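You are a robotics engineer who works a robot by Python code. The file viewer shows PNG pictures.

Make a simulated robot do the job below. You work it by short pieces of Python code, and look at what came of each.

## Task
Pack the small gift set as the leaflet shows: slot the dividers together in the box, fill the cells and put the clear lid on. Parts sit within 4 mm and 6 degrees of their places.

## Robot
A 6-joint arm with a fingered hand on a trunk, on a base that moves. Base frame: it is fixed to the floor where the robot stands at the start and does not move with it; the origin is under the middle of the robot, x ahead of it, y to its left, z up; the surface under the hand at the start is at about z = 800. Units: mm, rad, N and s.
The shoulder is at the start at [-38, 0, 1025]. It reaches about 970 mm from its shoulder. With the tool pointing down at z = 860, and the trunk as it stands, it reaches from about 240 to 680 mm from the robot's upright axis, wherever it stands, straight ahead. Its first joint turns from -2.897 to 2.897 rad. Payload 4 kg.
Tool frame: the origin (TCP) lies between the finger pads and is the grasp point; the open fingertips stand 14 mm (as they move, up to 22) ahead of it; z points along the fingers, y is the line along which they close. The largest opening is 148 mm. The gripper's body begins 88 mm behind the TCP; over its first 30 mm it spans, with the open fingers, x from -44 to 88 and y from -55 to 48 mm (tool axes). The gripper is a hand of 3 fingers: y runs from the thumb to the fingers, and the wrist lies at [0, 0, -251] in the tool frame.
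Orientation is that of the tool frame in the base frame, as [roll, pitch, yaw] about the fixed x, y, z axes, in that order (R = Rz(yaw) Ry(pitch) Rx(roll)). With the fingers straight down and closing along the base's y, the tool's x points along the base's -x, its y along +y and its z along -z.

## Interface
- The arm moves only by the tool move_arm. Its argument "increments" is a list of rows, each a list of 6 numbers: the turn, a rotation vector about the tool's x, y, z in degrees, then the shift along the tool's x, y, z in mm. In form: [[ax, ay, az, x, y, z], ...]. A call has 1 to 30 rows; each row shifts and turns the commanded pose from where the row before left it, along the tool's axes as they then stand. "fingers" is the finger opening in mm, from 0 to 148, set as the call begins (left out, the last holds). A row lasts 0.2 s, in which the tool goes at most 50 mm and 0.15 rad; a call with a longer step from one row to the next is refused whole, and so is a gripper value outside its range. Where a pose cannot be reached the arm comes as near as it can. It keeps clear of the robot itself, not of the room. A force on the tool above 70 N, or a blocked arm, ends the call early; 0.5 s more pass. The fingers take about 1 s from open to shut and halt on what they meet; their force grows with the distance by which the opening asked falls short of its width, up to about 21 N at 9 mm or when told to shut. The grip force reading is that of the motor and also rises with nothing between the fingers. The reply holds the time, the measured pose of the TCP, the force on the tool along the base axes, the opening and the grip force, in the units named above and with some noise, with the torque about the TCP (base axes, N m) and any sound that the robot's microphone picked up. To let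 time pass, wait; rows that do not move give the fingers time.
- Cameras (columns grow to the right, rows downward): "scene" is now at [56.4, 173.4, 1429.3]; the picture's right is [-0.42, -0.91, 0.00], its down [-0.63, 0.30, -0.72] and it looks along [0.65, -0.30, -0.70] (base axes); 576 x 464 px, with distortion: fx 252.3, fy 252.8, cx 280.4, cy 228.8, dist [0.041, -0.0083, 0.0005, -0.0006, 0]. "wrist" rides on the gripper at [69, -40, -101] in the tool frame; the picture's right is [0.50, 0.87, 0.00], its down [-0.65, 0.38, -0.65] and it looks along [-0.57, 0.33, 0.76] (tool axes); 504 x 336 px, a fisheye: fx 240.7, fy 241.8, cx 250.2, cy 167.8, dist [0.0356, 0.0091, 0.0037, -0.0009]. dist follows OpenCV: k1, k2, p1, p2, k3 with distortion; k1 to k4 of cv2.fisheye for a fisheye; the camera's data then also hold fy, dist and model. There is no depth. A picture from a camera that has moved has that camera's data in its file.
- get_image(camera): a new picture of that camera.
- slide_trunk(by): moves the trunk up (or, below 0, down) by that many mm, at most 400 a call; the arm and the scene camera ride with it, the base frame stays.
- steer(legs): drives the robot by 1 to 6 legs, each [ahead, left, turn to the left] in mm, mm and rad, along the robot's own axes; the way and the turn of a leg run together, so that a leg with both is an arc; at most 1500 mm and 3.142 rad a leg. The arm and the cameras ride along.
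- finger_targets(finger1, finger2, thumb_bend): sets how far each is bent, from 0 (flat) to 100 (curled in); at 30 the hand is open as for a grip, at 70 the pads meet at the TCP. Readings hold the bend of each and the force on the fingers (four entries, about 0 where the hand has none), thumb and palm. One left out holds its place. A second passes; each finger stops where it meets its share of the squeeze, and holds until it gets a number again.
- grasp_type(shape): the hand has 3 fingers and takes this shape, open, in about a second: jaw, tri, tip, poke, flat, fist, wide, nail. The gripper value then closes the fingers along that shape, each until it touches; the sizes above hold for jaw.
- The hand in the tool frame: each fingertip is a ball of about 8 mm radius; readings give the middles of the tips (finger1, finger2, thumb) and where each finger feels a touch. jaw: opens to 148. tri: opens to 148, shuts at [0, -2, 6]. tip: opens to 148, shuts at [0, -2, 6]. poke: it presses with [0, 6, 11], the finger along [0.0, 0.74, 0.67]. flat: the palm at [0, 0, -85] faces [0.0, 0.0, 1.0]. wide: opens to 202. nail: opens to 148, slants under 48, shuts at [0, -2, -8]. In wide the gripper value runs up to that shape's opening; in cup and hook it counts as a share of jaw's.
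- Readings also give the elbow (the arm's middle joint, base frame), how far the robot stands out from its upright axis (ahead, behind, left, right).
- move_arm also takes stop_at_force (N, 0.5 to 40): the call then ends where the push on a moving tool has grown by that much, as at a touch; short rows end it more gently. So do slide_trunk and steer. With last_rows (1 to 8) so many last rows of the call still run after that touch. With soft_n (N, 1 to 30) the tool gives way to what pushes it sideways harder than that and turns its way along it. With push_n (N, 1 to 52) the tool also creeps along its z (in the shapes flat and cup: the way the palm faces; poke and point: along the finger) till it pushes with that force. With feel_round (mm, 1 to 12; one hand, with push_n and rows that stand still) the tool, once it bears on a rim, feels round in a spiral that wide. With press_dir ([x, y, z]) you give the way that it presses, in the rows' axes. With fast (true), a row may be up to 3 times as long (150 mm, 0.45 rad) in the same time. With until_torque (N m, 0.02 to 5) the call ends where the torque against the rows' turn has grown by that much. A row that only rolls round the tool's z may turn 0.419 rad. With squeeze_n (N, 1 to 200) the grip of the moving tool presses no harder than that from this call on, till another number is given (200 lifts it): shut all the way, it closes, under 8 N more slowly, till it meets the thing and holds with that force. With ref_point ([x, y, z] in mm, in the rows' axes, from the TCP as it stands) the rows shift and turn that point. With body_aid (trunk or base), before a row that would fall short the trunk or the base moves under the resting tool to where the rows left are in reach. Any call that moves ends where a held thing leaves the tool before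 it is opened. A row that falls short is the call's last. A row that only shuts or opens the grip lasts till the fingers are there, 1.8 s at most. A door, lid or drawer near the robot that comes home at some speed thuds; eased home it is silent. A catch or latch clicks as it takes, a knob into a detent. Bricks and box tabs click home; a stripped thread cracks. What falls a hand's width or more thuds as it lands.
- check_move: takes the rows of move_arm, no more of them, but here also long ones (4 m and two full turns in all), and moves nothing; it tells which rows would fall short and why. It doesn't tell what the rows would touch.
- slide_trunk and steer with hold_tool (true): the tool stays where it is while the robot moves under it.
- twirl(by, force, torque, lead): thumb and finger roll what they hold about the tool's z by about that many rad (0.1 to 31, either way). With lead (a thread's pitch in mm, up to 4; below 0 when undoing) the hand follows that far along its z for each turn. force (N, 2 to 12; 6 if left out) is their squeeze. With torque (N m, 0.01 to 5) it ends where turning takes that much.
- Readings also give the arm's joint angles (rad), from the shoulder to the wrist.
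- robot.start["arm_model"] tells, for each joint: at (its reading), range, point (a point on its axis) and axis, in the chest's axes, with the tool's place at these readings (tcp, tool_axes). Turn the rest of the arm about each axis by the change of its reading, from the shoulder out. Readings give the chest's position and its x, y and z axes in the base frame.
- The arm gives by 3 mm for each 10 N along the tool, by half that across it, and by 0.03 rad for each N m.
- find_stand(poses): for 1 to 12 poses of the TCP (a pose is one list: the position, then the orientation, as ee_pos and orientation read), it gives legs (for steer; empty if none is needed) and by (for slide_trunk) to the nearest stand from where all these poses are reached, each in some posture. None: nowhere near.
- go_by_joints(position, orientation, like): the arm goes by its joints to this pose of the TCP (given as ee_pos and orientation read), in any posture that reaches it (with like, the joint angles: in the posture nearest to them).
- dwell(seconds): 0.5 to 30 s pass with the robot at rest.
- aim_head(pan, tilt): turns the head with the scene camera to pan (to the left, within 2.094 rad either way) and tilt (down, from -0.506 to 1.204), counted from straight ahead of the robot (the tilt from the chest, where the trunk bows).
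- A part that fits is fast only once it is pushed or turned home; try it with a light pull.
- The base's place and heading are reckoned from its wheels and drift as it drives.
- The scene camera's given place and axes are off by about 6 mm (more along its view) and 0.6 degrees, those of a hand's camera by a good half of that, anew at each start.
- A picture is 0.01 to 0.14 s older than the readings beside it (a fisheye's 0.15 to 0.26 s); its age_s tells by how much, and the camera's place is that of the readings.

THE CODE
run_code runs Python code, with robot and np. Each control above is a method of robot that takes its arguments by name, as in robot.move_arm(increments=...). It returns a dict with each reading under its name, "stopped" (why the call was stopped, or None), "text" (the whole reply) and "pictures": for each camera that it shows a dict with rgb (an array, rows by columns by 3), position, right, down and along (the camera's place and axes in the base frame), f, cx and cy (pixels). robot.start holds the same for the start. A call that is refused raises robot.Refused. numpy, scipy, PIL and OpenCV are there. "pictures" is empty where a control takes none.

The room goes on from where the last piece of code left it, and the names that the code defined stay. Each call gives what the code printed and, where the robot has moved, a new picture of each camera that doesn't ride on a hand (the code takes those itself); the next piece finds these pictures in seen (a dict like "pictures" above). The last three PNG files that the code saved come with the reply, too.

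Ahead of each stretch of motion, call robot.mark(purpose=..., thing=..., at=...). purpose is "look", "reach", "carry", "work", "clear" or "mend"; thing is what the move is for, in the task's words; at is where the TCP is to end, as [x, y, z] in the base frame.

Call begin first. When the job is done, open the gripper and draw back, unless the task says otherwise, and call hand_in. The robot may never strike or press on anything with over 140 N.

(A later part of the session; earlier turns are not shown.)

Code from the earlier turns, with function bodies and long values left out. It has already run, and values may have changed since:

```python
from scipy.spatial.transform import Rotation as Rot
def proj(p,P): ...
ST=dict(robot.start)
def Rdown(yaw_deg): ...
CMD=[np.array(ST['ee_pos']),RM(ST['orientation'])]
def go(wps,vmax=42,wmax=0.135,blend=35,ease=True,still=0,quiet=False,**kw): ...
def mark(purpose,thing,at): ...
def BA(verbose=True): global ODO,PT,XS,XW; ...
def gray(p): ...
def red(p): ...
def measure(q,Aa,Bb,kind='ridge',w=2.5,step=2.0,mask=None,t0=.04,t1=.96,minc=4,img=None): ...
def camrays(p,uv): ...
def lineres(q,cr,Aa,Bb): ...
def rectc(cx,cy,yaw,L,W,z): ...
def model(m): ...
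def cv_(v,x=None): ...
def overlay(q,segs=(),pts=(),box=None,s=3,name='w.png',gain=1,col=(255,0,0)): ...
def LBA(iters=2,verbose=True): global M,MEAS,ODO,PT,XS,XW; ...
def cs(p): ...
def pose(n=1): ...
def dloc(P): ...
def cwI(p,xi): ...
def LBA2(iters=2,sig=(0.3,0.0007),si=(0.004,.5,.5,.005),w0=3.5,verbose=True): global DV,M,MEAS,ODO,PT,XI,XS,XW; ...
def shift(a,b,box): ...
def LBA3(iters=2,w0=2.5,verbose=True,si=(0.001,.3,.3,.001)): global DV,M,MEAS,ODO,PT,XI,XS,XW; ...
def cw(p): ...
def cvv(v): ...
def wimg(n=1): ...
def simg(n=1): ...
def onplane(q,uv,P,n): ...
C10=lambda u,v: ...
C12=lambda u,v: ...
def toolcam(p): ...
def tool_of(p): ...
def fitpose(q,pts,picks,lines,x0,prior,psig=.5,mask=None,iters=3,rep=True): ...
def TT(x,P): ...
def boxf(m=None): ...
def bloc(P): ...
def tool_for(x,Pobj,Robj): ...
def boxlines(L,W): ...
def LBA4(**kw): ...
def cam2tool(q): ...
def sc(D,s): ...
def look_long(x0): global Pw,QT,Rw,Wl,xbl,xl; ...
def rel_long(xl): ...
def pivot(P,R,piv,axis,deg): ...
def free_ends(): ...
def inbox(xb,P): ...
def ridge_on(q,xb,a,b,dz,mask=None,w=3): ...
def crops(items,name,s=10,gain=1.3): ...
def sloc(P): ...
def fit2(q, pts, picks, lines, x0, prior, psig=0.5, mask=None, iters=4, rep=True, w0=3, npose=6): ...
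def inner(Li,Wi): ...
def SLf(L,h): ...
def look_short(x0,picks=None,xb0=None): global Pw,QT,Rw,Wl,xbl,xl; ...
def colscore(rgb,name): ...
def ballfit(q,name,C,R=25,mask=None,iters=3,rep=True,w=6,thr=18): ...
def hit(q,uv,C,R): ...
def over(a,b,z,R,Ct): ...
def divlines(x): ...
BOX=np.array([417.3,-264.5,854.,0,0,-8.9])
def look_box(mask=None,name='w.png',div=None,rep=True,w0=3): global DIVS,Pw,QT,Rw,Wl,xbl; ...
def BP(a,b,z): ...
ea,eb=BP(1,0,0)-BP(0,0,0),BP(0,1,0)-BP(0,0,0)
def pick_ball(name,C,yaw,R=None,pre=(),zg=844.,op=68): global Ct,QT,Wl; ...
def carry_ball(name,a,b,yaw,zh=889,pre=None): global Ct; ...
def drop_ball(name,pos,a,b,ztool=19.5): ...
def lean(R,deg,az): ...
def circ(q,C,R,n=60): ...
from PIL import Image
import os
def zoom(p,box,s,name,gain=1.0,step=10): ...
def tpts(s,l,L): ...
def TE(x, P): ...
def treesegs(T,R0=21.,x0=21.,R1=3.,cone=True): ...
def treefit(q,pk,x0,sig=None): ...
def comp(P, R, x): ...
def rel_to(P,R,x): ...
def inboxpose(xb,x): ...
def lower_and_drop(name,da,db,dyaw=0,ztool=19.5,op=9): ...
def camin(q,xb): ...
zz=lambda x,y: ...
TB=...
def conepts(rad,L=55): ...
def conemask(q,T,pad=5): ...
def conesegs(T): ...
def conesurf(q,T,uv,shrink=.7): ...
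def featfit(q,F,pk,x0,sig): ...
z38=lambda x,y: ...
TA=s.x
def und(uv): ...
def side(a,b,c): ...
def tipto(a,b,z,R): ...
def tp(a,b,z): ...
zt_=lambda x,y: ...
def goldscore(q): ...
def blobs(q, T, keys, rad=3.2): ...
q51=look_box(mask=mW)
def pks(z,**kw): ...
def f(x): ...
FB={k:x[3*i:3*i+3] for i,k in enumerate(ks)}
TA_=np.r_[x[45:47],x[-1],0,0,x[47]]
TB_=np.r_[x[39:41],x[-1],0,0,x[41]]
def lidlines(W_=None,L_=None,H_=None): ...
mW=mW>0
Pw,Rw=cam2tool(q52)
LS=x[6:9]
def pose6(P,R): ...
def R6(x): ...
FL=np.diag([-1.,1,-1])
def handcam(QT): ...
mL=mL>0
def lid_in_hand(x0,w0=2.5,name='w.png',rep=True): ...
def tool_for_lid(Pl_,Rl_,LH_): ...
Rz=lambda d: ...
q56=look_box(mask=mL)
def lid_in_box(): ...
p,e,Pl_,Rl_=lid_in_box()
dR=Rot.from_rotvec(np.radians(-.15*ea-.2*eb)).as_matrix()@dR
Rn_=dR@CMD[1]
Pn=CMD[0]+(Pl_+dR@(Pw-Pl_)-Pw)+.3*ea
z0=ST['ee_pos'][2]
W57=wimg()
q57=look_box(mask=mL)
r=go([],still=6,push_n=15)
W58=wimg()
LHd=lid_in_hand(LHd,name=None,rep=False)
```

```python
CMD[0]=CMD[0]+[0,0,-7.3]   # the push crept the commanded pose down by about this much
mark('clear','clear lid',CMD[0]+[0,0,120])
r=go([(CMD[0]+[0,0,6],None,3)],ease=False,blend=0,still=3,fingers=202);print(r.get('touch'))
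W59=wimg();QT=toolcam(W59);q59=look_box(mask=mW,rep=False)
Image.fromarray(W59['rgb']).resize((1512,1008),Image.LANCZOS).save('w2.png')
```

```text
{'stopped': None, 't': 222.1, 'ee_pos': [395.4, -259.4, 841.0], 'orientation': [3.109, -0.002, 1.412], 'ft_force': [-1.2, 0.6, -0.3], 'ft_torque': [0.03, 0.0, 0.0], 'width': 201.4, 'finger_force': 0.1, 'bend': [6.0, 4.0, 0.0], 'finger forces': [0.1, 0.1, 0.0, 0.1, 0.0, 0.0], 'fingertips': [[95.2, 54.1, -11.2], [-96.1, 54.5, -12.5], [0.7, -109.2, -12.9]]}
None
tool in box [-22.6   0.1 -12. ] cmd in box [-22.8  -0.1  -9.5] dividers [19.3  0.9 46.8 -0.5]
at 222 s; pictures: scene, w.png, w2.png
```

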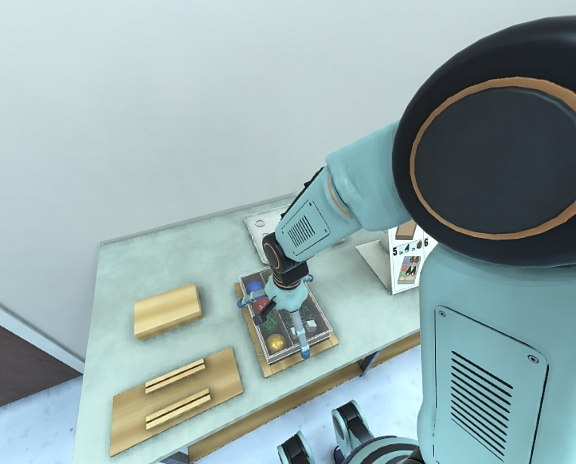

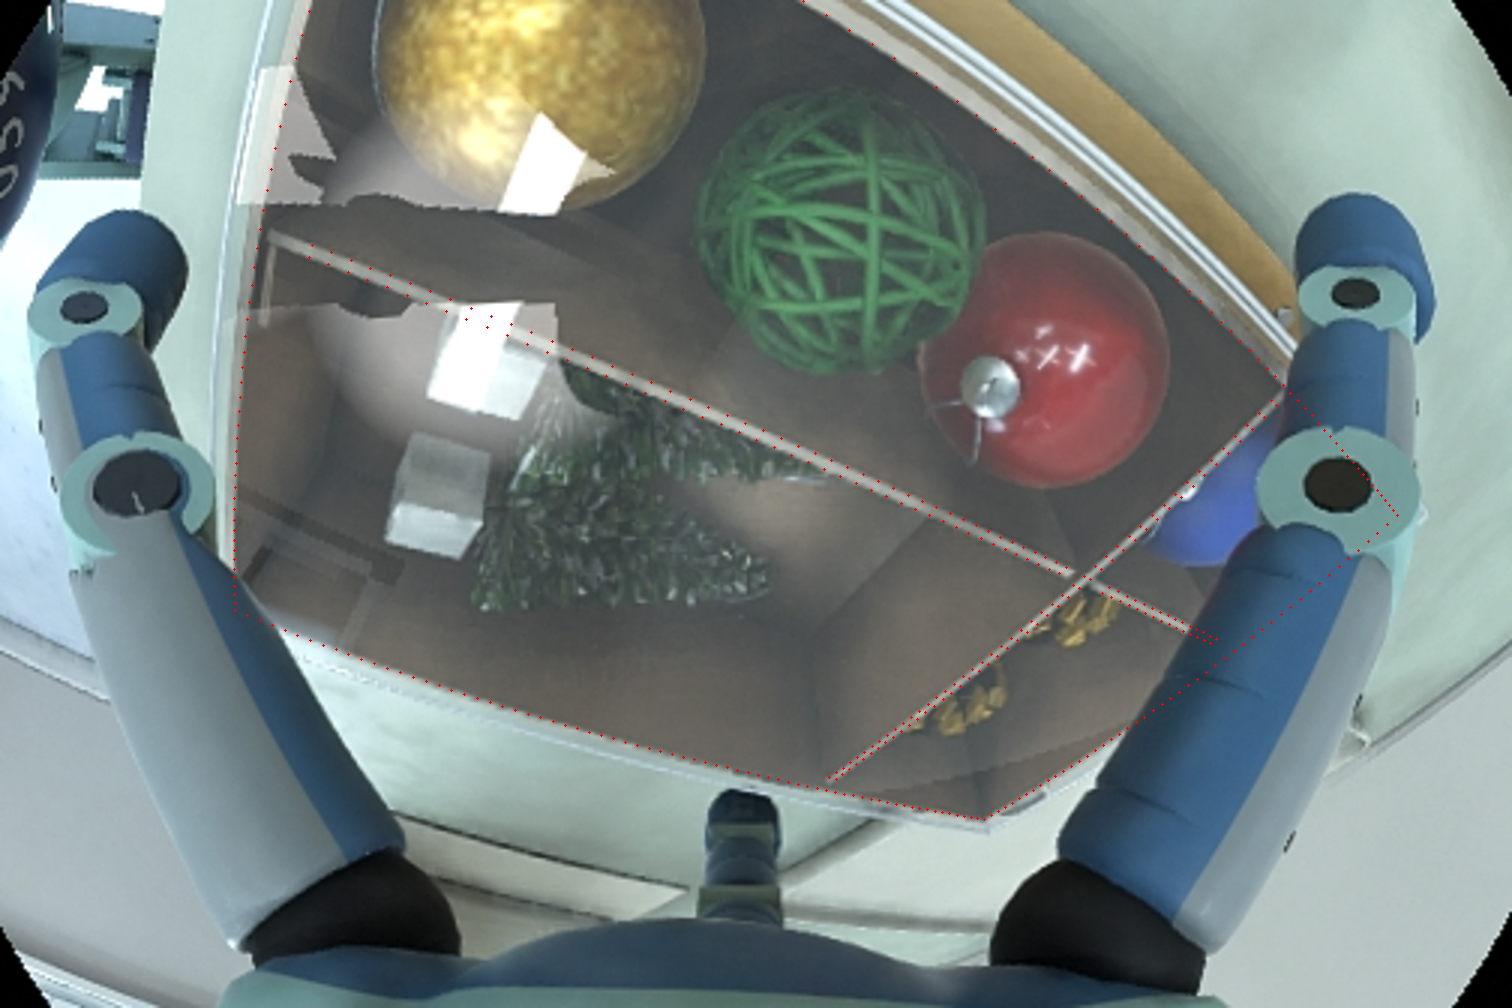

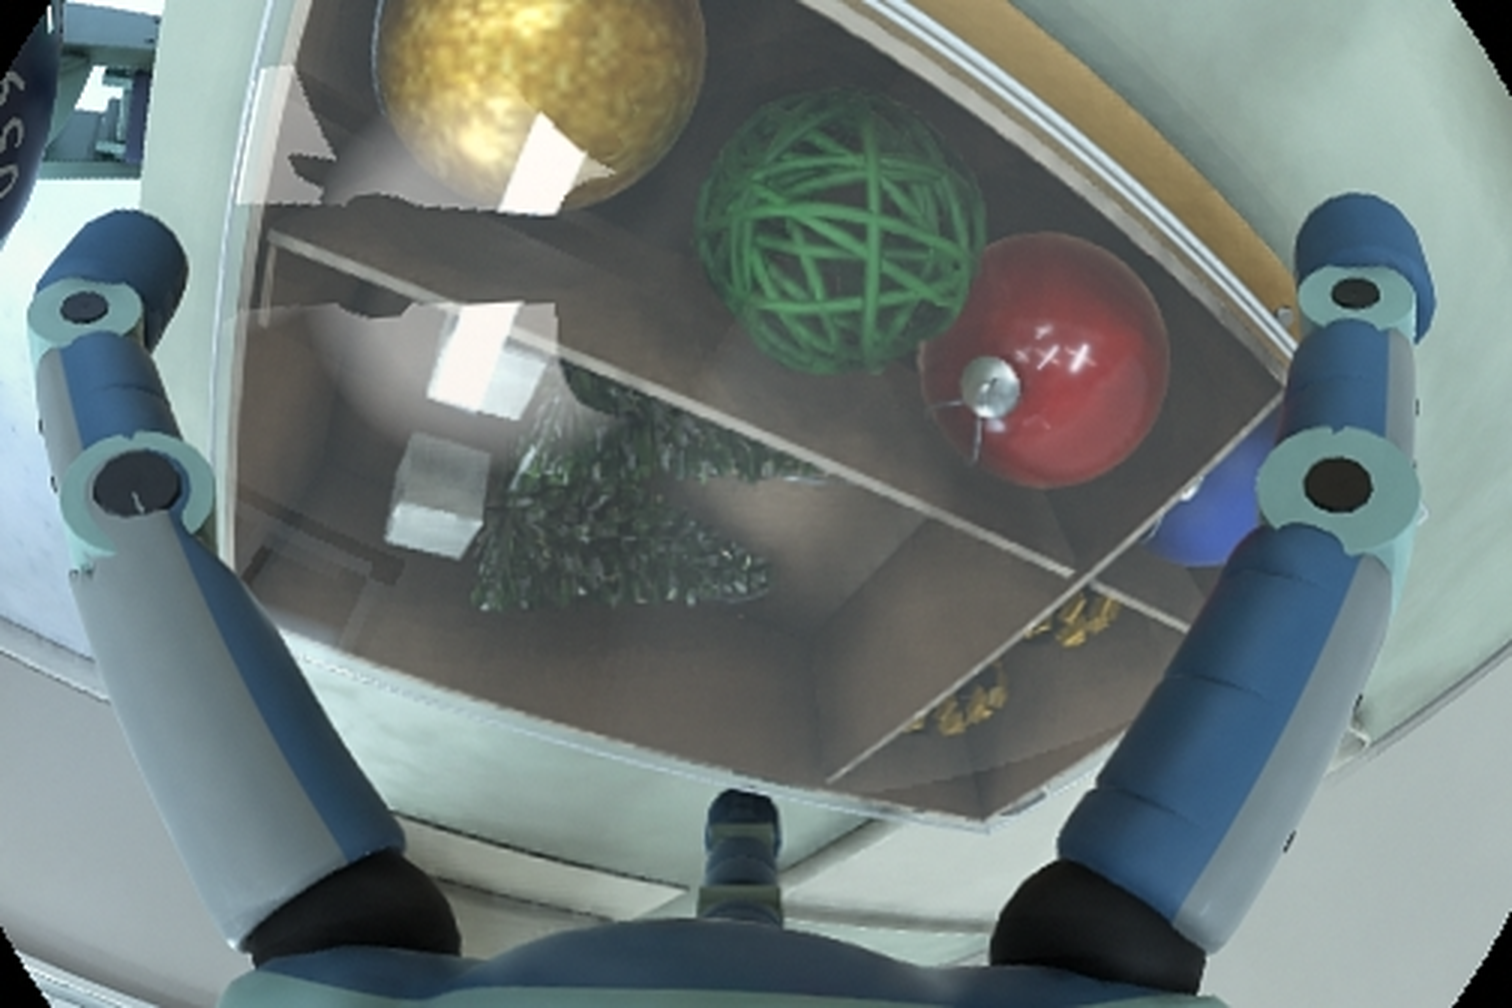

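```python
Pe=BP(-5,25,975)
mark('clear','clear lid',Pe)
r=go([(CMD[0]+[0,0,30],None,14),(Pe,Rdown(-99.15),30)],blend=25,still=2)
W60=wimg();QT=toolcam(W60);q60=look_box(mask=mW,name='tmp.png');os.remove('tmp.png');qb60=camin(q60,xbl)
Image.fromarray(W60['rgb']).resize((1512,1008),Image.LANCZOS).save('w.png')
S=simg();zs=zoom(S,(220,245,360,390),8,'s.png',step=1000)
x0=np.array([0,0,1.2,0,0,-90.]);
LL_=[l for i,l in enumerate(lidlines(*LS)) if i in (0,1,2,3,4,7)]
xl_=fit2(qb60,{},{},LL_,x0,lambda x:(x-x0)/[3,3,3,2,2,2],mask=mW,iters=6,w0=1.6)
overlay(qb60,[(TT(xl_,a),TT(xl_,b)) for a,b,_ in LL_],box=(100,0,380,220),s=5,name='w2.png')
```

```text
{'stopped': None, 't': 224.2, 'ee_pos': [415.6, -239.6, 973.2], 'orientation': [-3.139, -0.001, 1.411], 'ft_force': [-0.7, -0.7, -0.2], 'ft_torque': [-0.03, -0.01, 0.01], 'width': 201.8, 'finger_force': 0.0, 'bend': [4.0, 4.0, 0.0], 'finger forces': [0.0, 0.1, 0.0, 0.0, 0.0, 0.0], 'fingertips': [[95.1, 55.0, -11.9], [-96.1, 54.5, -12.5], [-0.8, -108.3, -13.9]]}
pose [416.52, -262.91, 852.74, -0.02, 0.3, -9.08, 19.4, 0.93, 46.58, -0.54] sd [0.18, 0.1, 0.2, 0.13, 0.2, 0.09, 0.12, 0.1, 0.2, 0.17]
   [(0, 87, -0.0, 0.07), (1, 57, 0.1, 0.17), (2, 85, -0.1, 0.14), (3, 59, 0.08, 0.09), (4, 62, 0.09, 0.11), (5, 61, -0.1, 0.07), (6, 19, 0.1, 0.09), (7, 19, -0.1, 0.07), (8, 59, -0.1, 0.09), (9, 56, 0.1, 0.12)]
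tool in box [ -4.9  24.3 120.7] cmd in box [ -5.3  24.  122.3] dividers [19.4  0.9 46.6 -0.5]
pose [1.16, 0.04, 2.09, 0.06, 0.39, -90.04] sd [0.21, 0.08, 0.19, 0.18, 0.21, 0.08]
   [(0, 57, -0.37, 0.44), (1, 77, 0.0, 0.17), (2, 61, 0.09, 0.08), (3, 85, -0.09, 0.14), (4, 10, 0.4, 0.15), (5, 75, 0.0, 0.15)]
at 224 s; pictures: scene, w.png, s.png, w2.png
```

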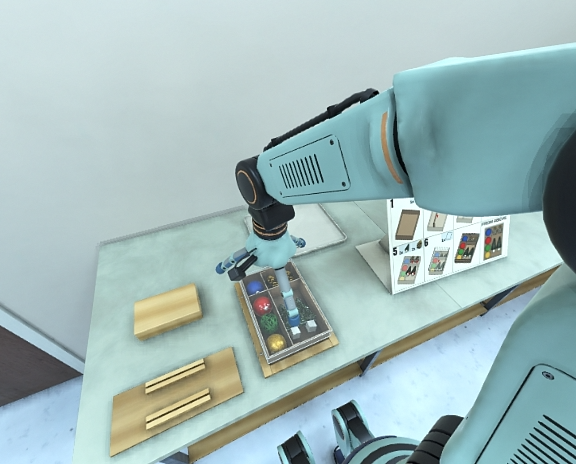

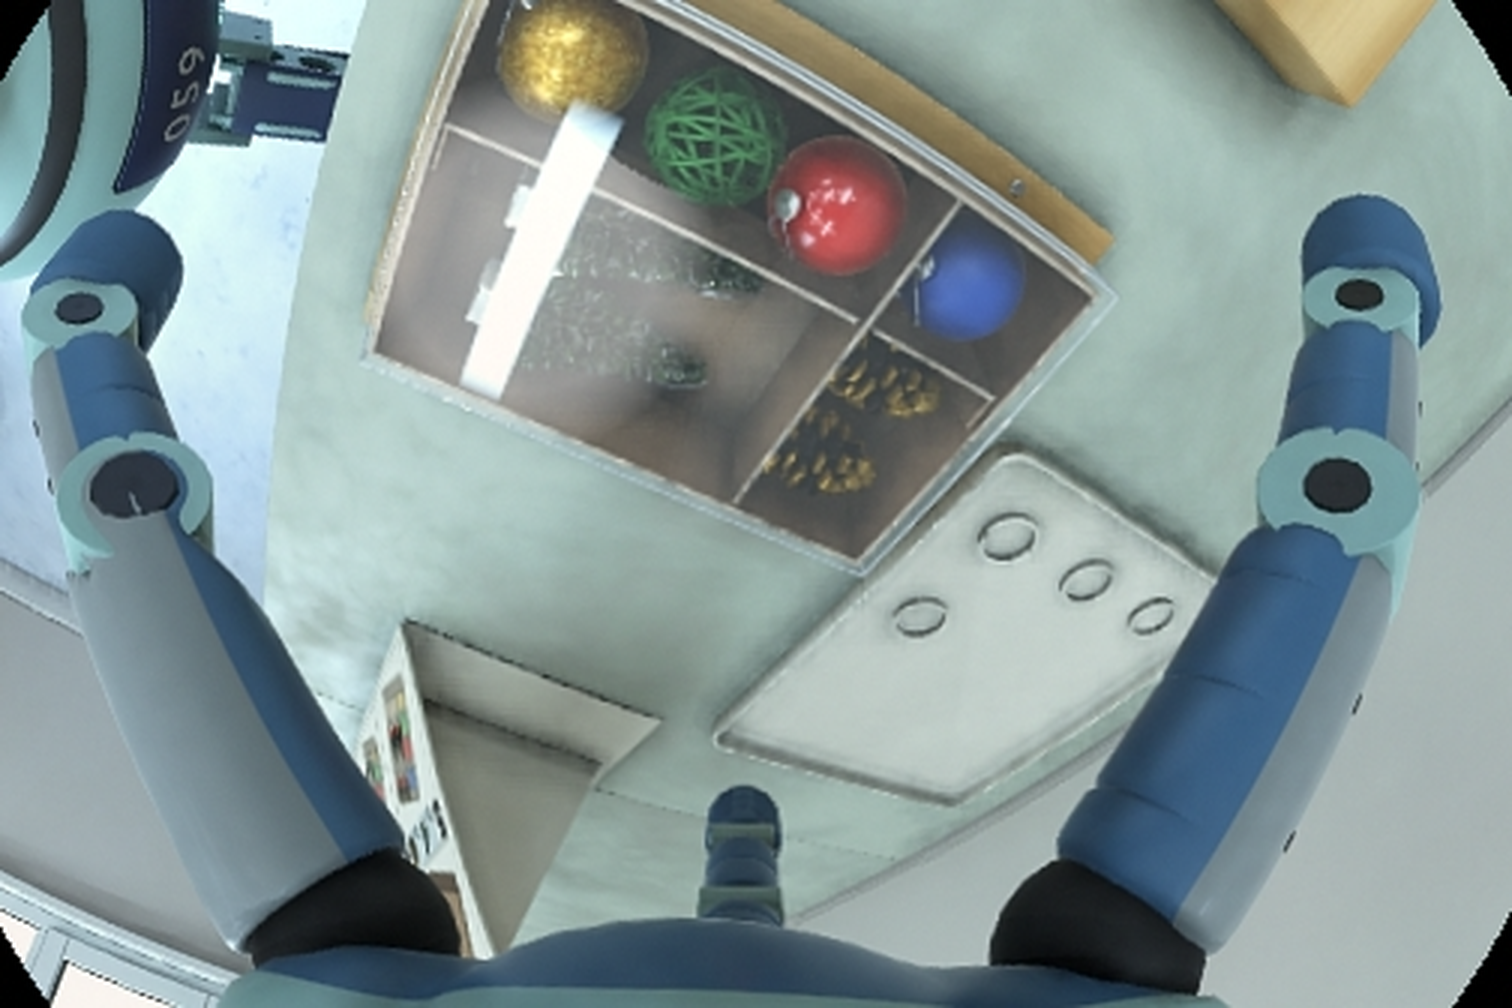

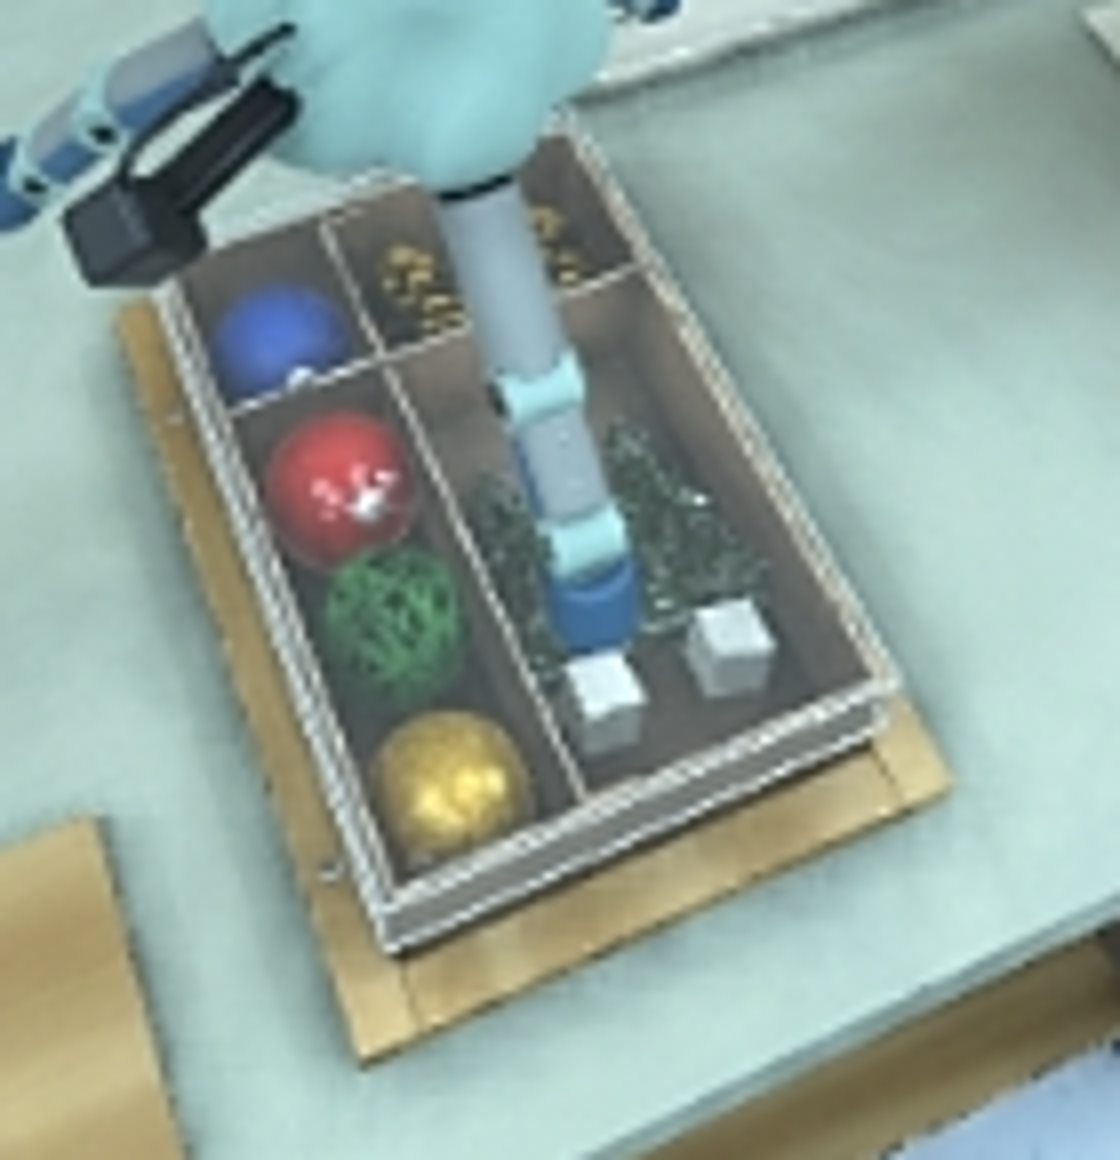

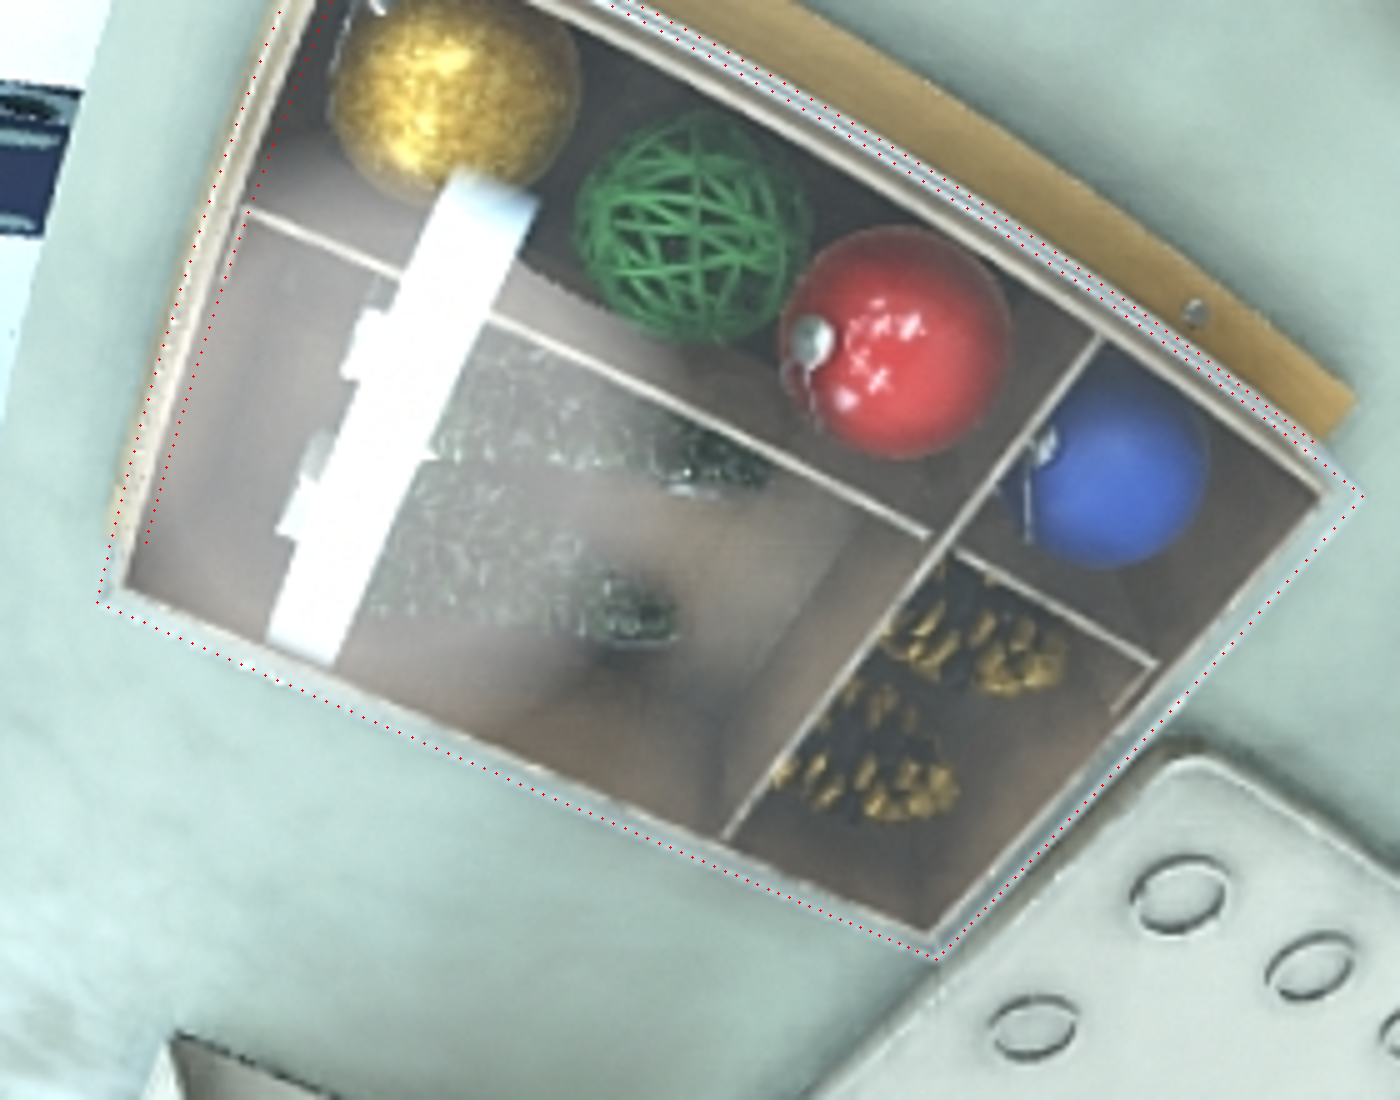

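```python
qb59=camin(q59,np.array(xbl)) if False else None
for nm_,c0 in (('gold',(-82,46,-28)),('green',(-28,44,-28)),('red',(20,47,-28)),('blue',(75,48,-28))):
    C,d,al=ballfit(qb60,nm_,np.array(c0,float),24.,thr=8,w=4,rep=False);print(nm_,(qb60['position']+d*(-28.5-qb60['position'][2])/d[2])[:2].round(1))
pts_=[proj(qb60,TE(T_,FB[k]))[0] for T_ in (TA_,TB_) for k in 'BCDGH']
overlay(qb60,treesegs(TA,22,26)+treesegs(TB,22,26),pts_,box=(140,50,330,180),s=8,name='w2.png',gain=1.1)
```

```text
gold [-82.3  48.7]
green [-26.6  44.8]
red [20.9 44.8]
blue [75.5 46.8]
at 224 s; pictures: w2.png
```

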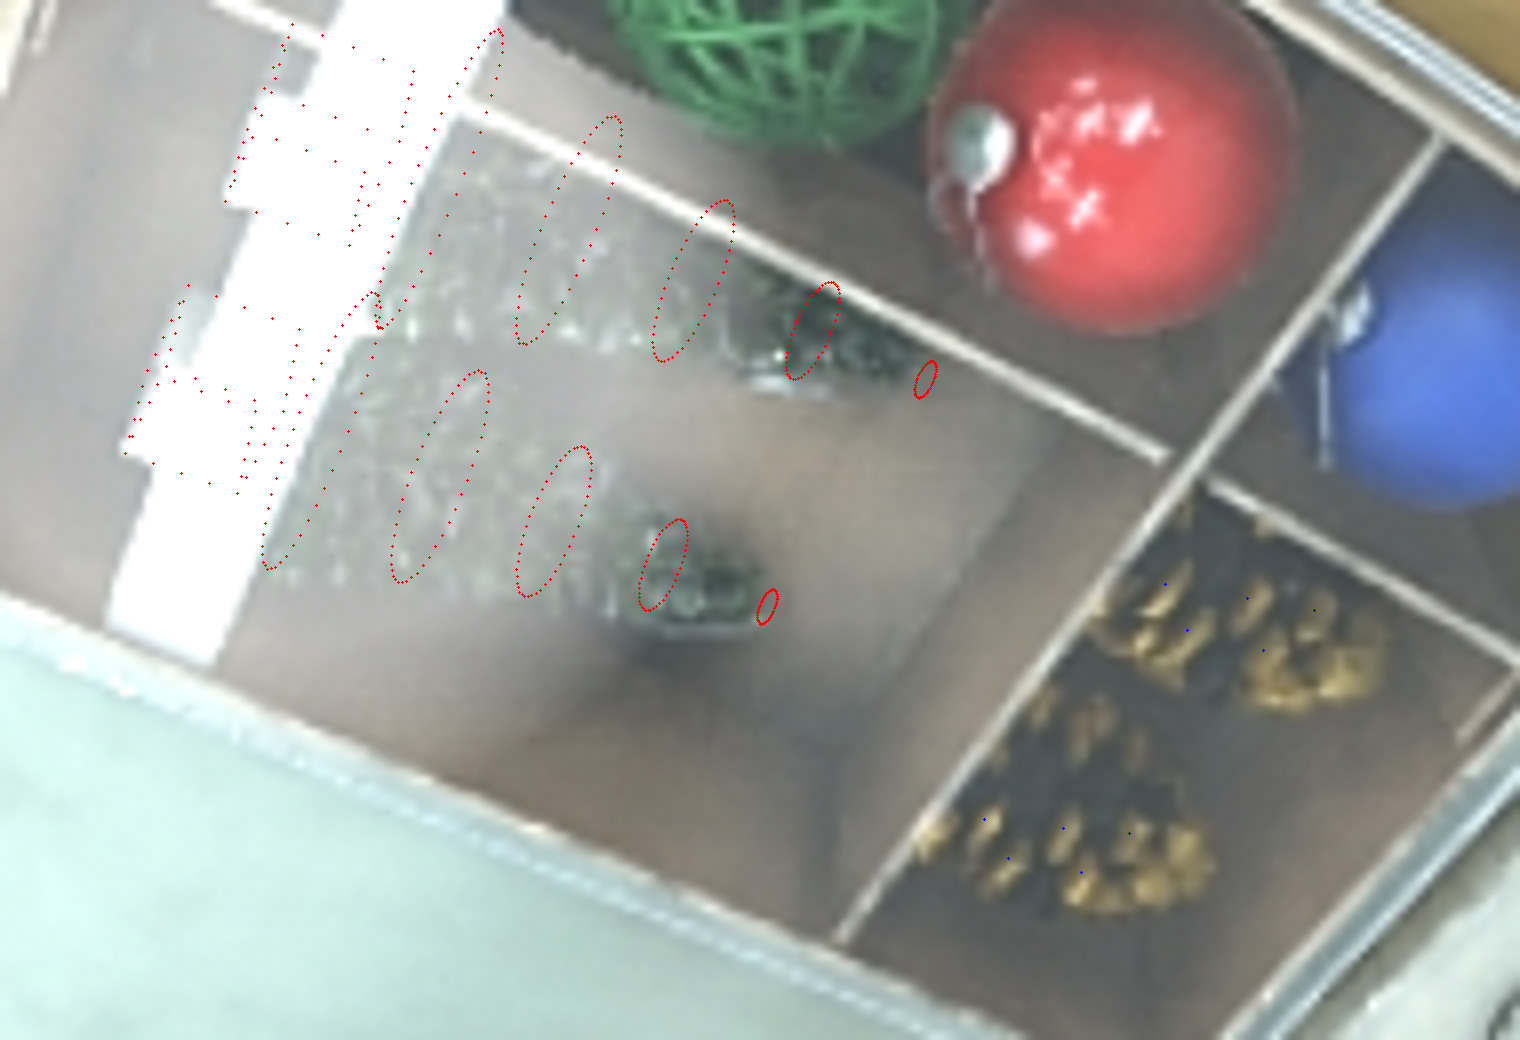

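```python
for nm0,q_,mk in (('51',q51,mW),('56',q56,mL),('57',q57,mL),('59',q59,mW),('60',q60,mW)):
    xb_=fit2(q_,{},{},inner(215,147),BOX,lambda x:np.r_[x[3]/.1,x[4]/.1,(x[:3]-BOX[:3])/2,(x[5]-BOX[5])/.7],mask=mk,iters=5,rep=False,w0=4);qq_=camin(q_,xb_);o=[]
    for nm_,c0 in (('gold',(-82,47,-28)),('green',(-28,44,-28)),('red',(20,46,-28)),('blue',(75,48,-28))):
        try:
            C,d,al=ballfit(qq_,nm_,np.array(c0,float),24.,thr=8,w=6,rep=False,mask=mk);o.append((nm_,(qq_['position']+d*(-28.5-qq_['position'][2])/d[2])[:2].round(1).tolist()))
        except Exception as e: pass
    print(nm0,xb_.round(1),o)
```

```text
51 [ 417.5 -263.2  853.5   -0.    -0.    -9.1] [('green', [-27.4, 43.9]), ('red', [20.5, 46.2]), ('blue', [74.9, 46.9])]
56 [ 416.8 -262.8  853.5   -0.1    0.2   -9.1] [('gold', [-82.1, 48.8]), ('green', [-27.3, 45.1]), ('red', [21.2, 44.9]), ('blue', [77.5, 46.3])]
57 [ 416.3 -262.1  854.2   -0.     0.1   -9.3] [('gold', [-82.7, 48.7]), ('green', [-27.3, 45.2]), ('red', [21.3, 44.9]), ('blue', [78.6, 44.3])]
59 [ 417.1 -262.9  853.1   -0.     0.3   -9.1] [('gold', [-82.8, 48.7]), ('green', [-27.4, 44.8]), ('red', [21.1, 44.7]), ('blue', [80.3, 40.8])]
60 [ 416.4 -262.9  852.7   -0.     0.2   -9. ] [('gold', [-82.2, 48.6]), ('green', [-26.4, 44.9]), ('red', [21.0, 44.9]), ('blue', [75.3, 46.9])]
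at 224 s; pictures: none, as the robot has not moved
```

Request:
hand_in()

```text
Handed in.
```

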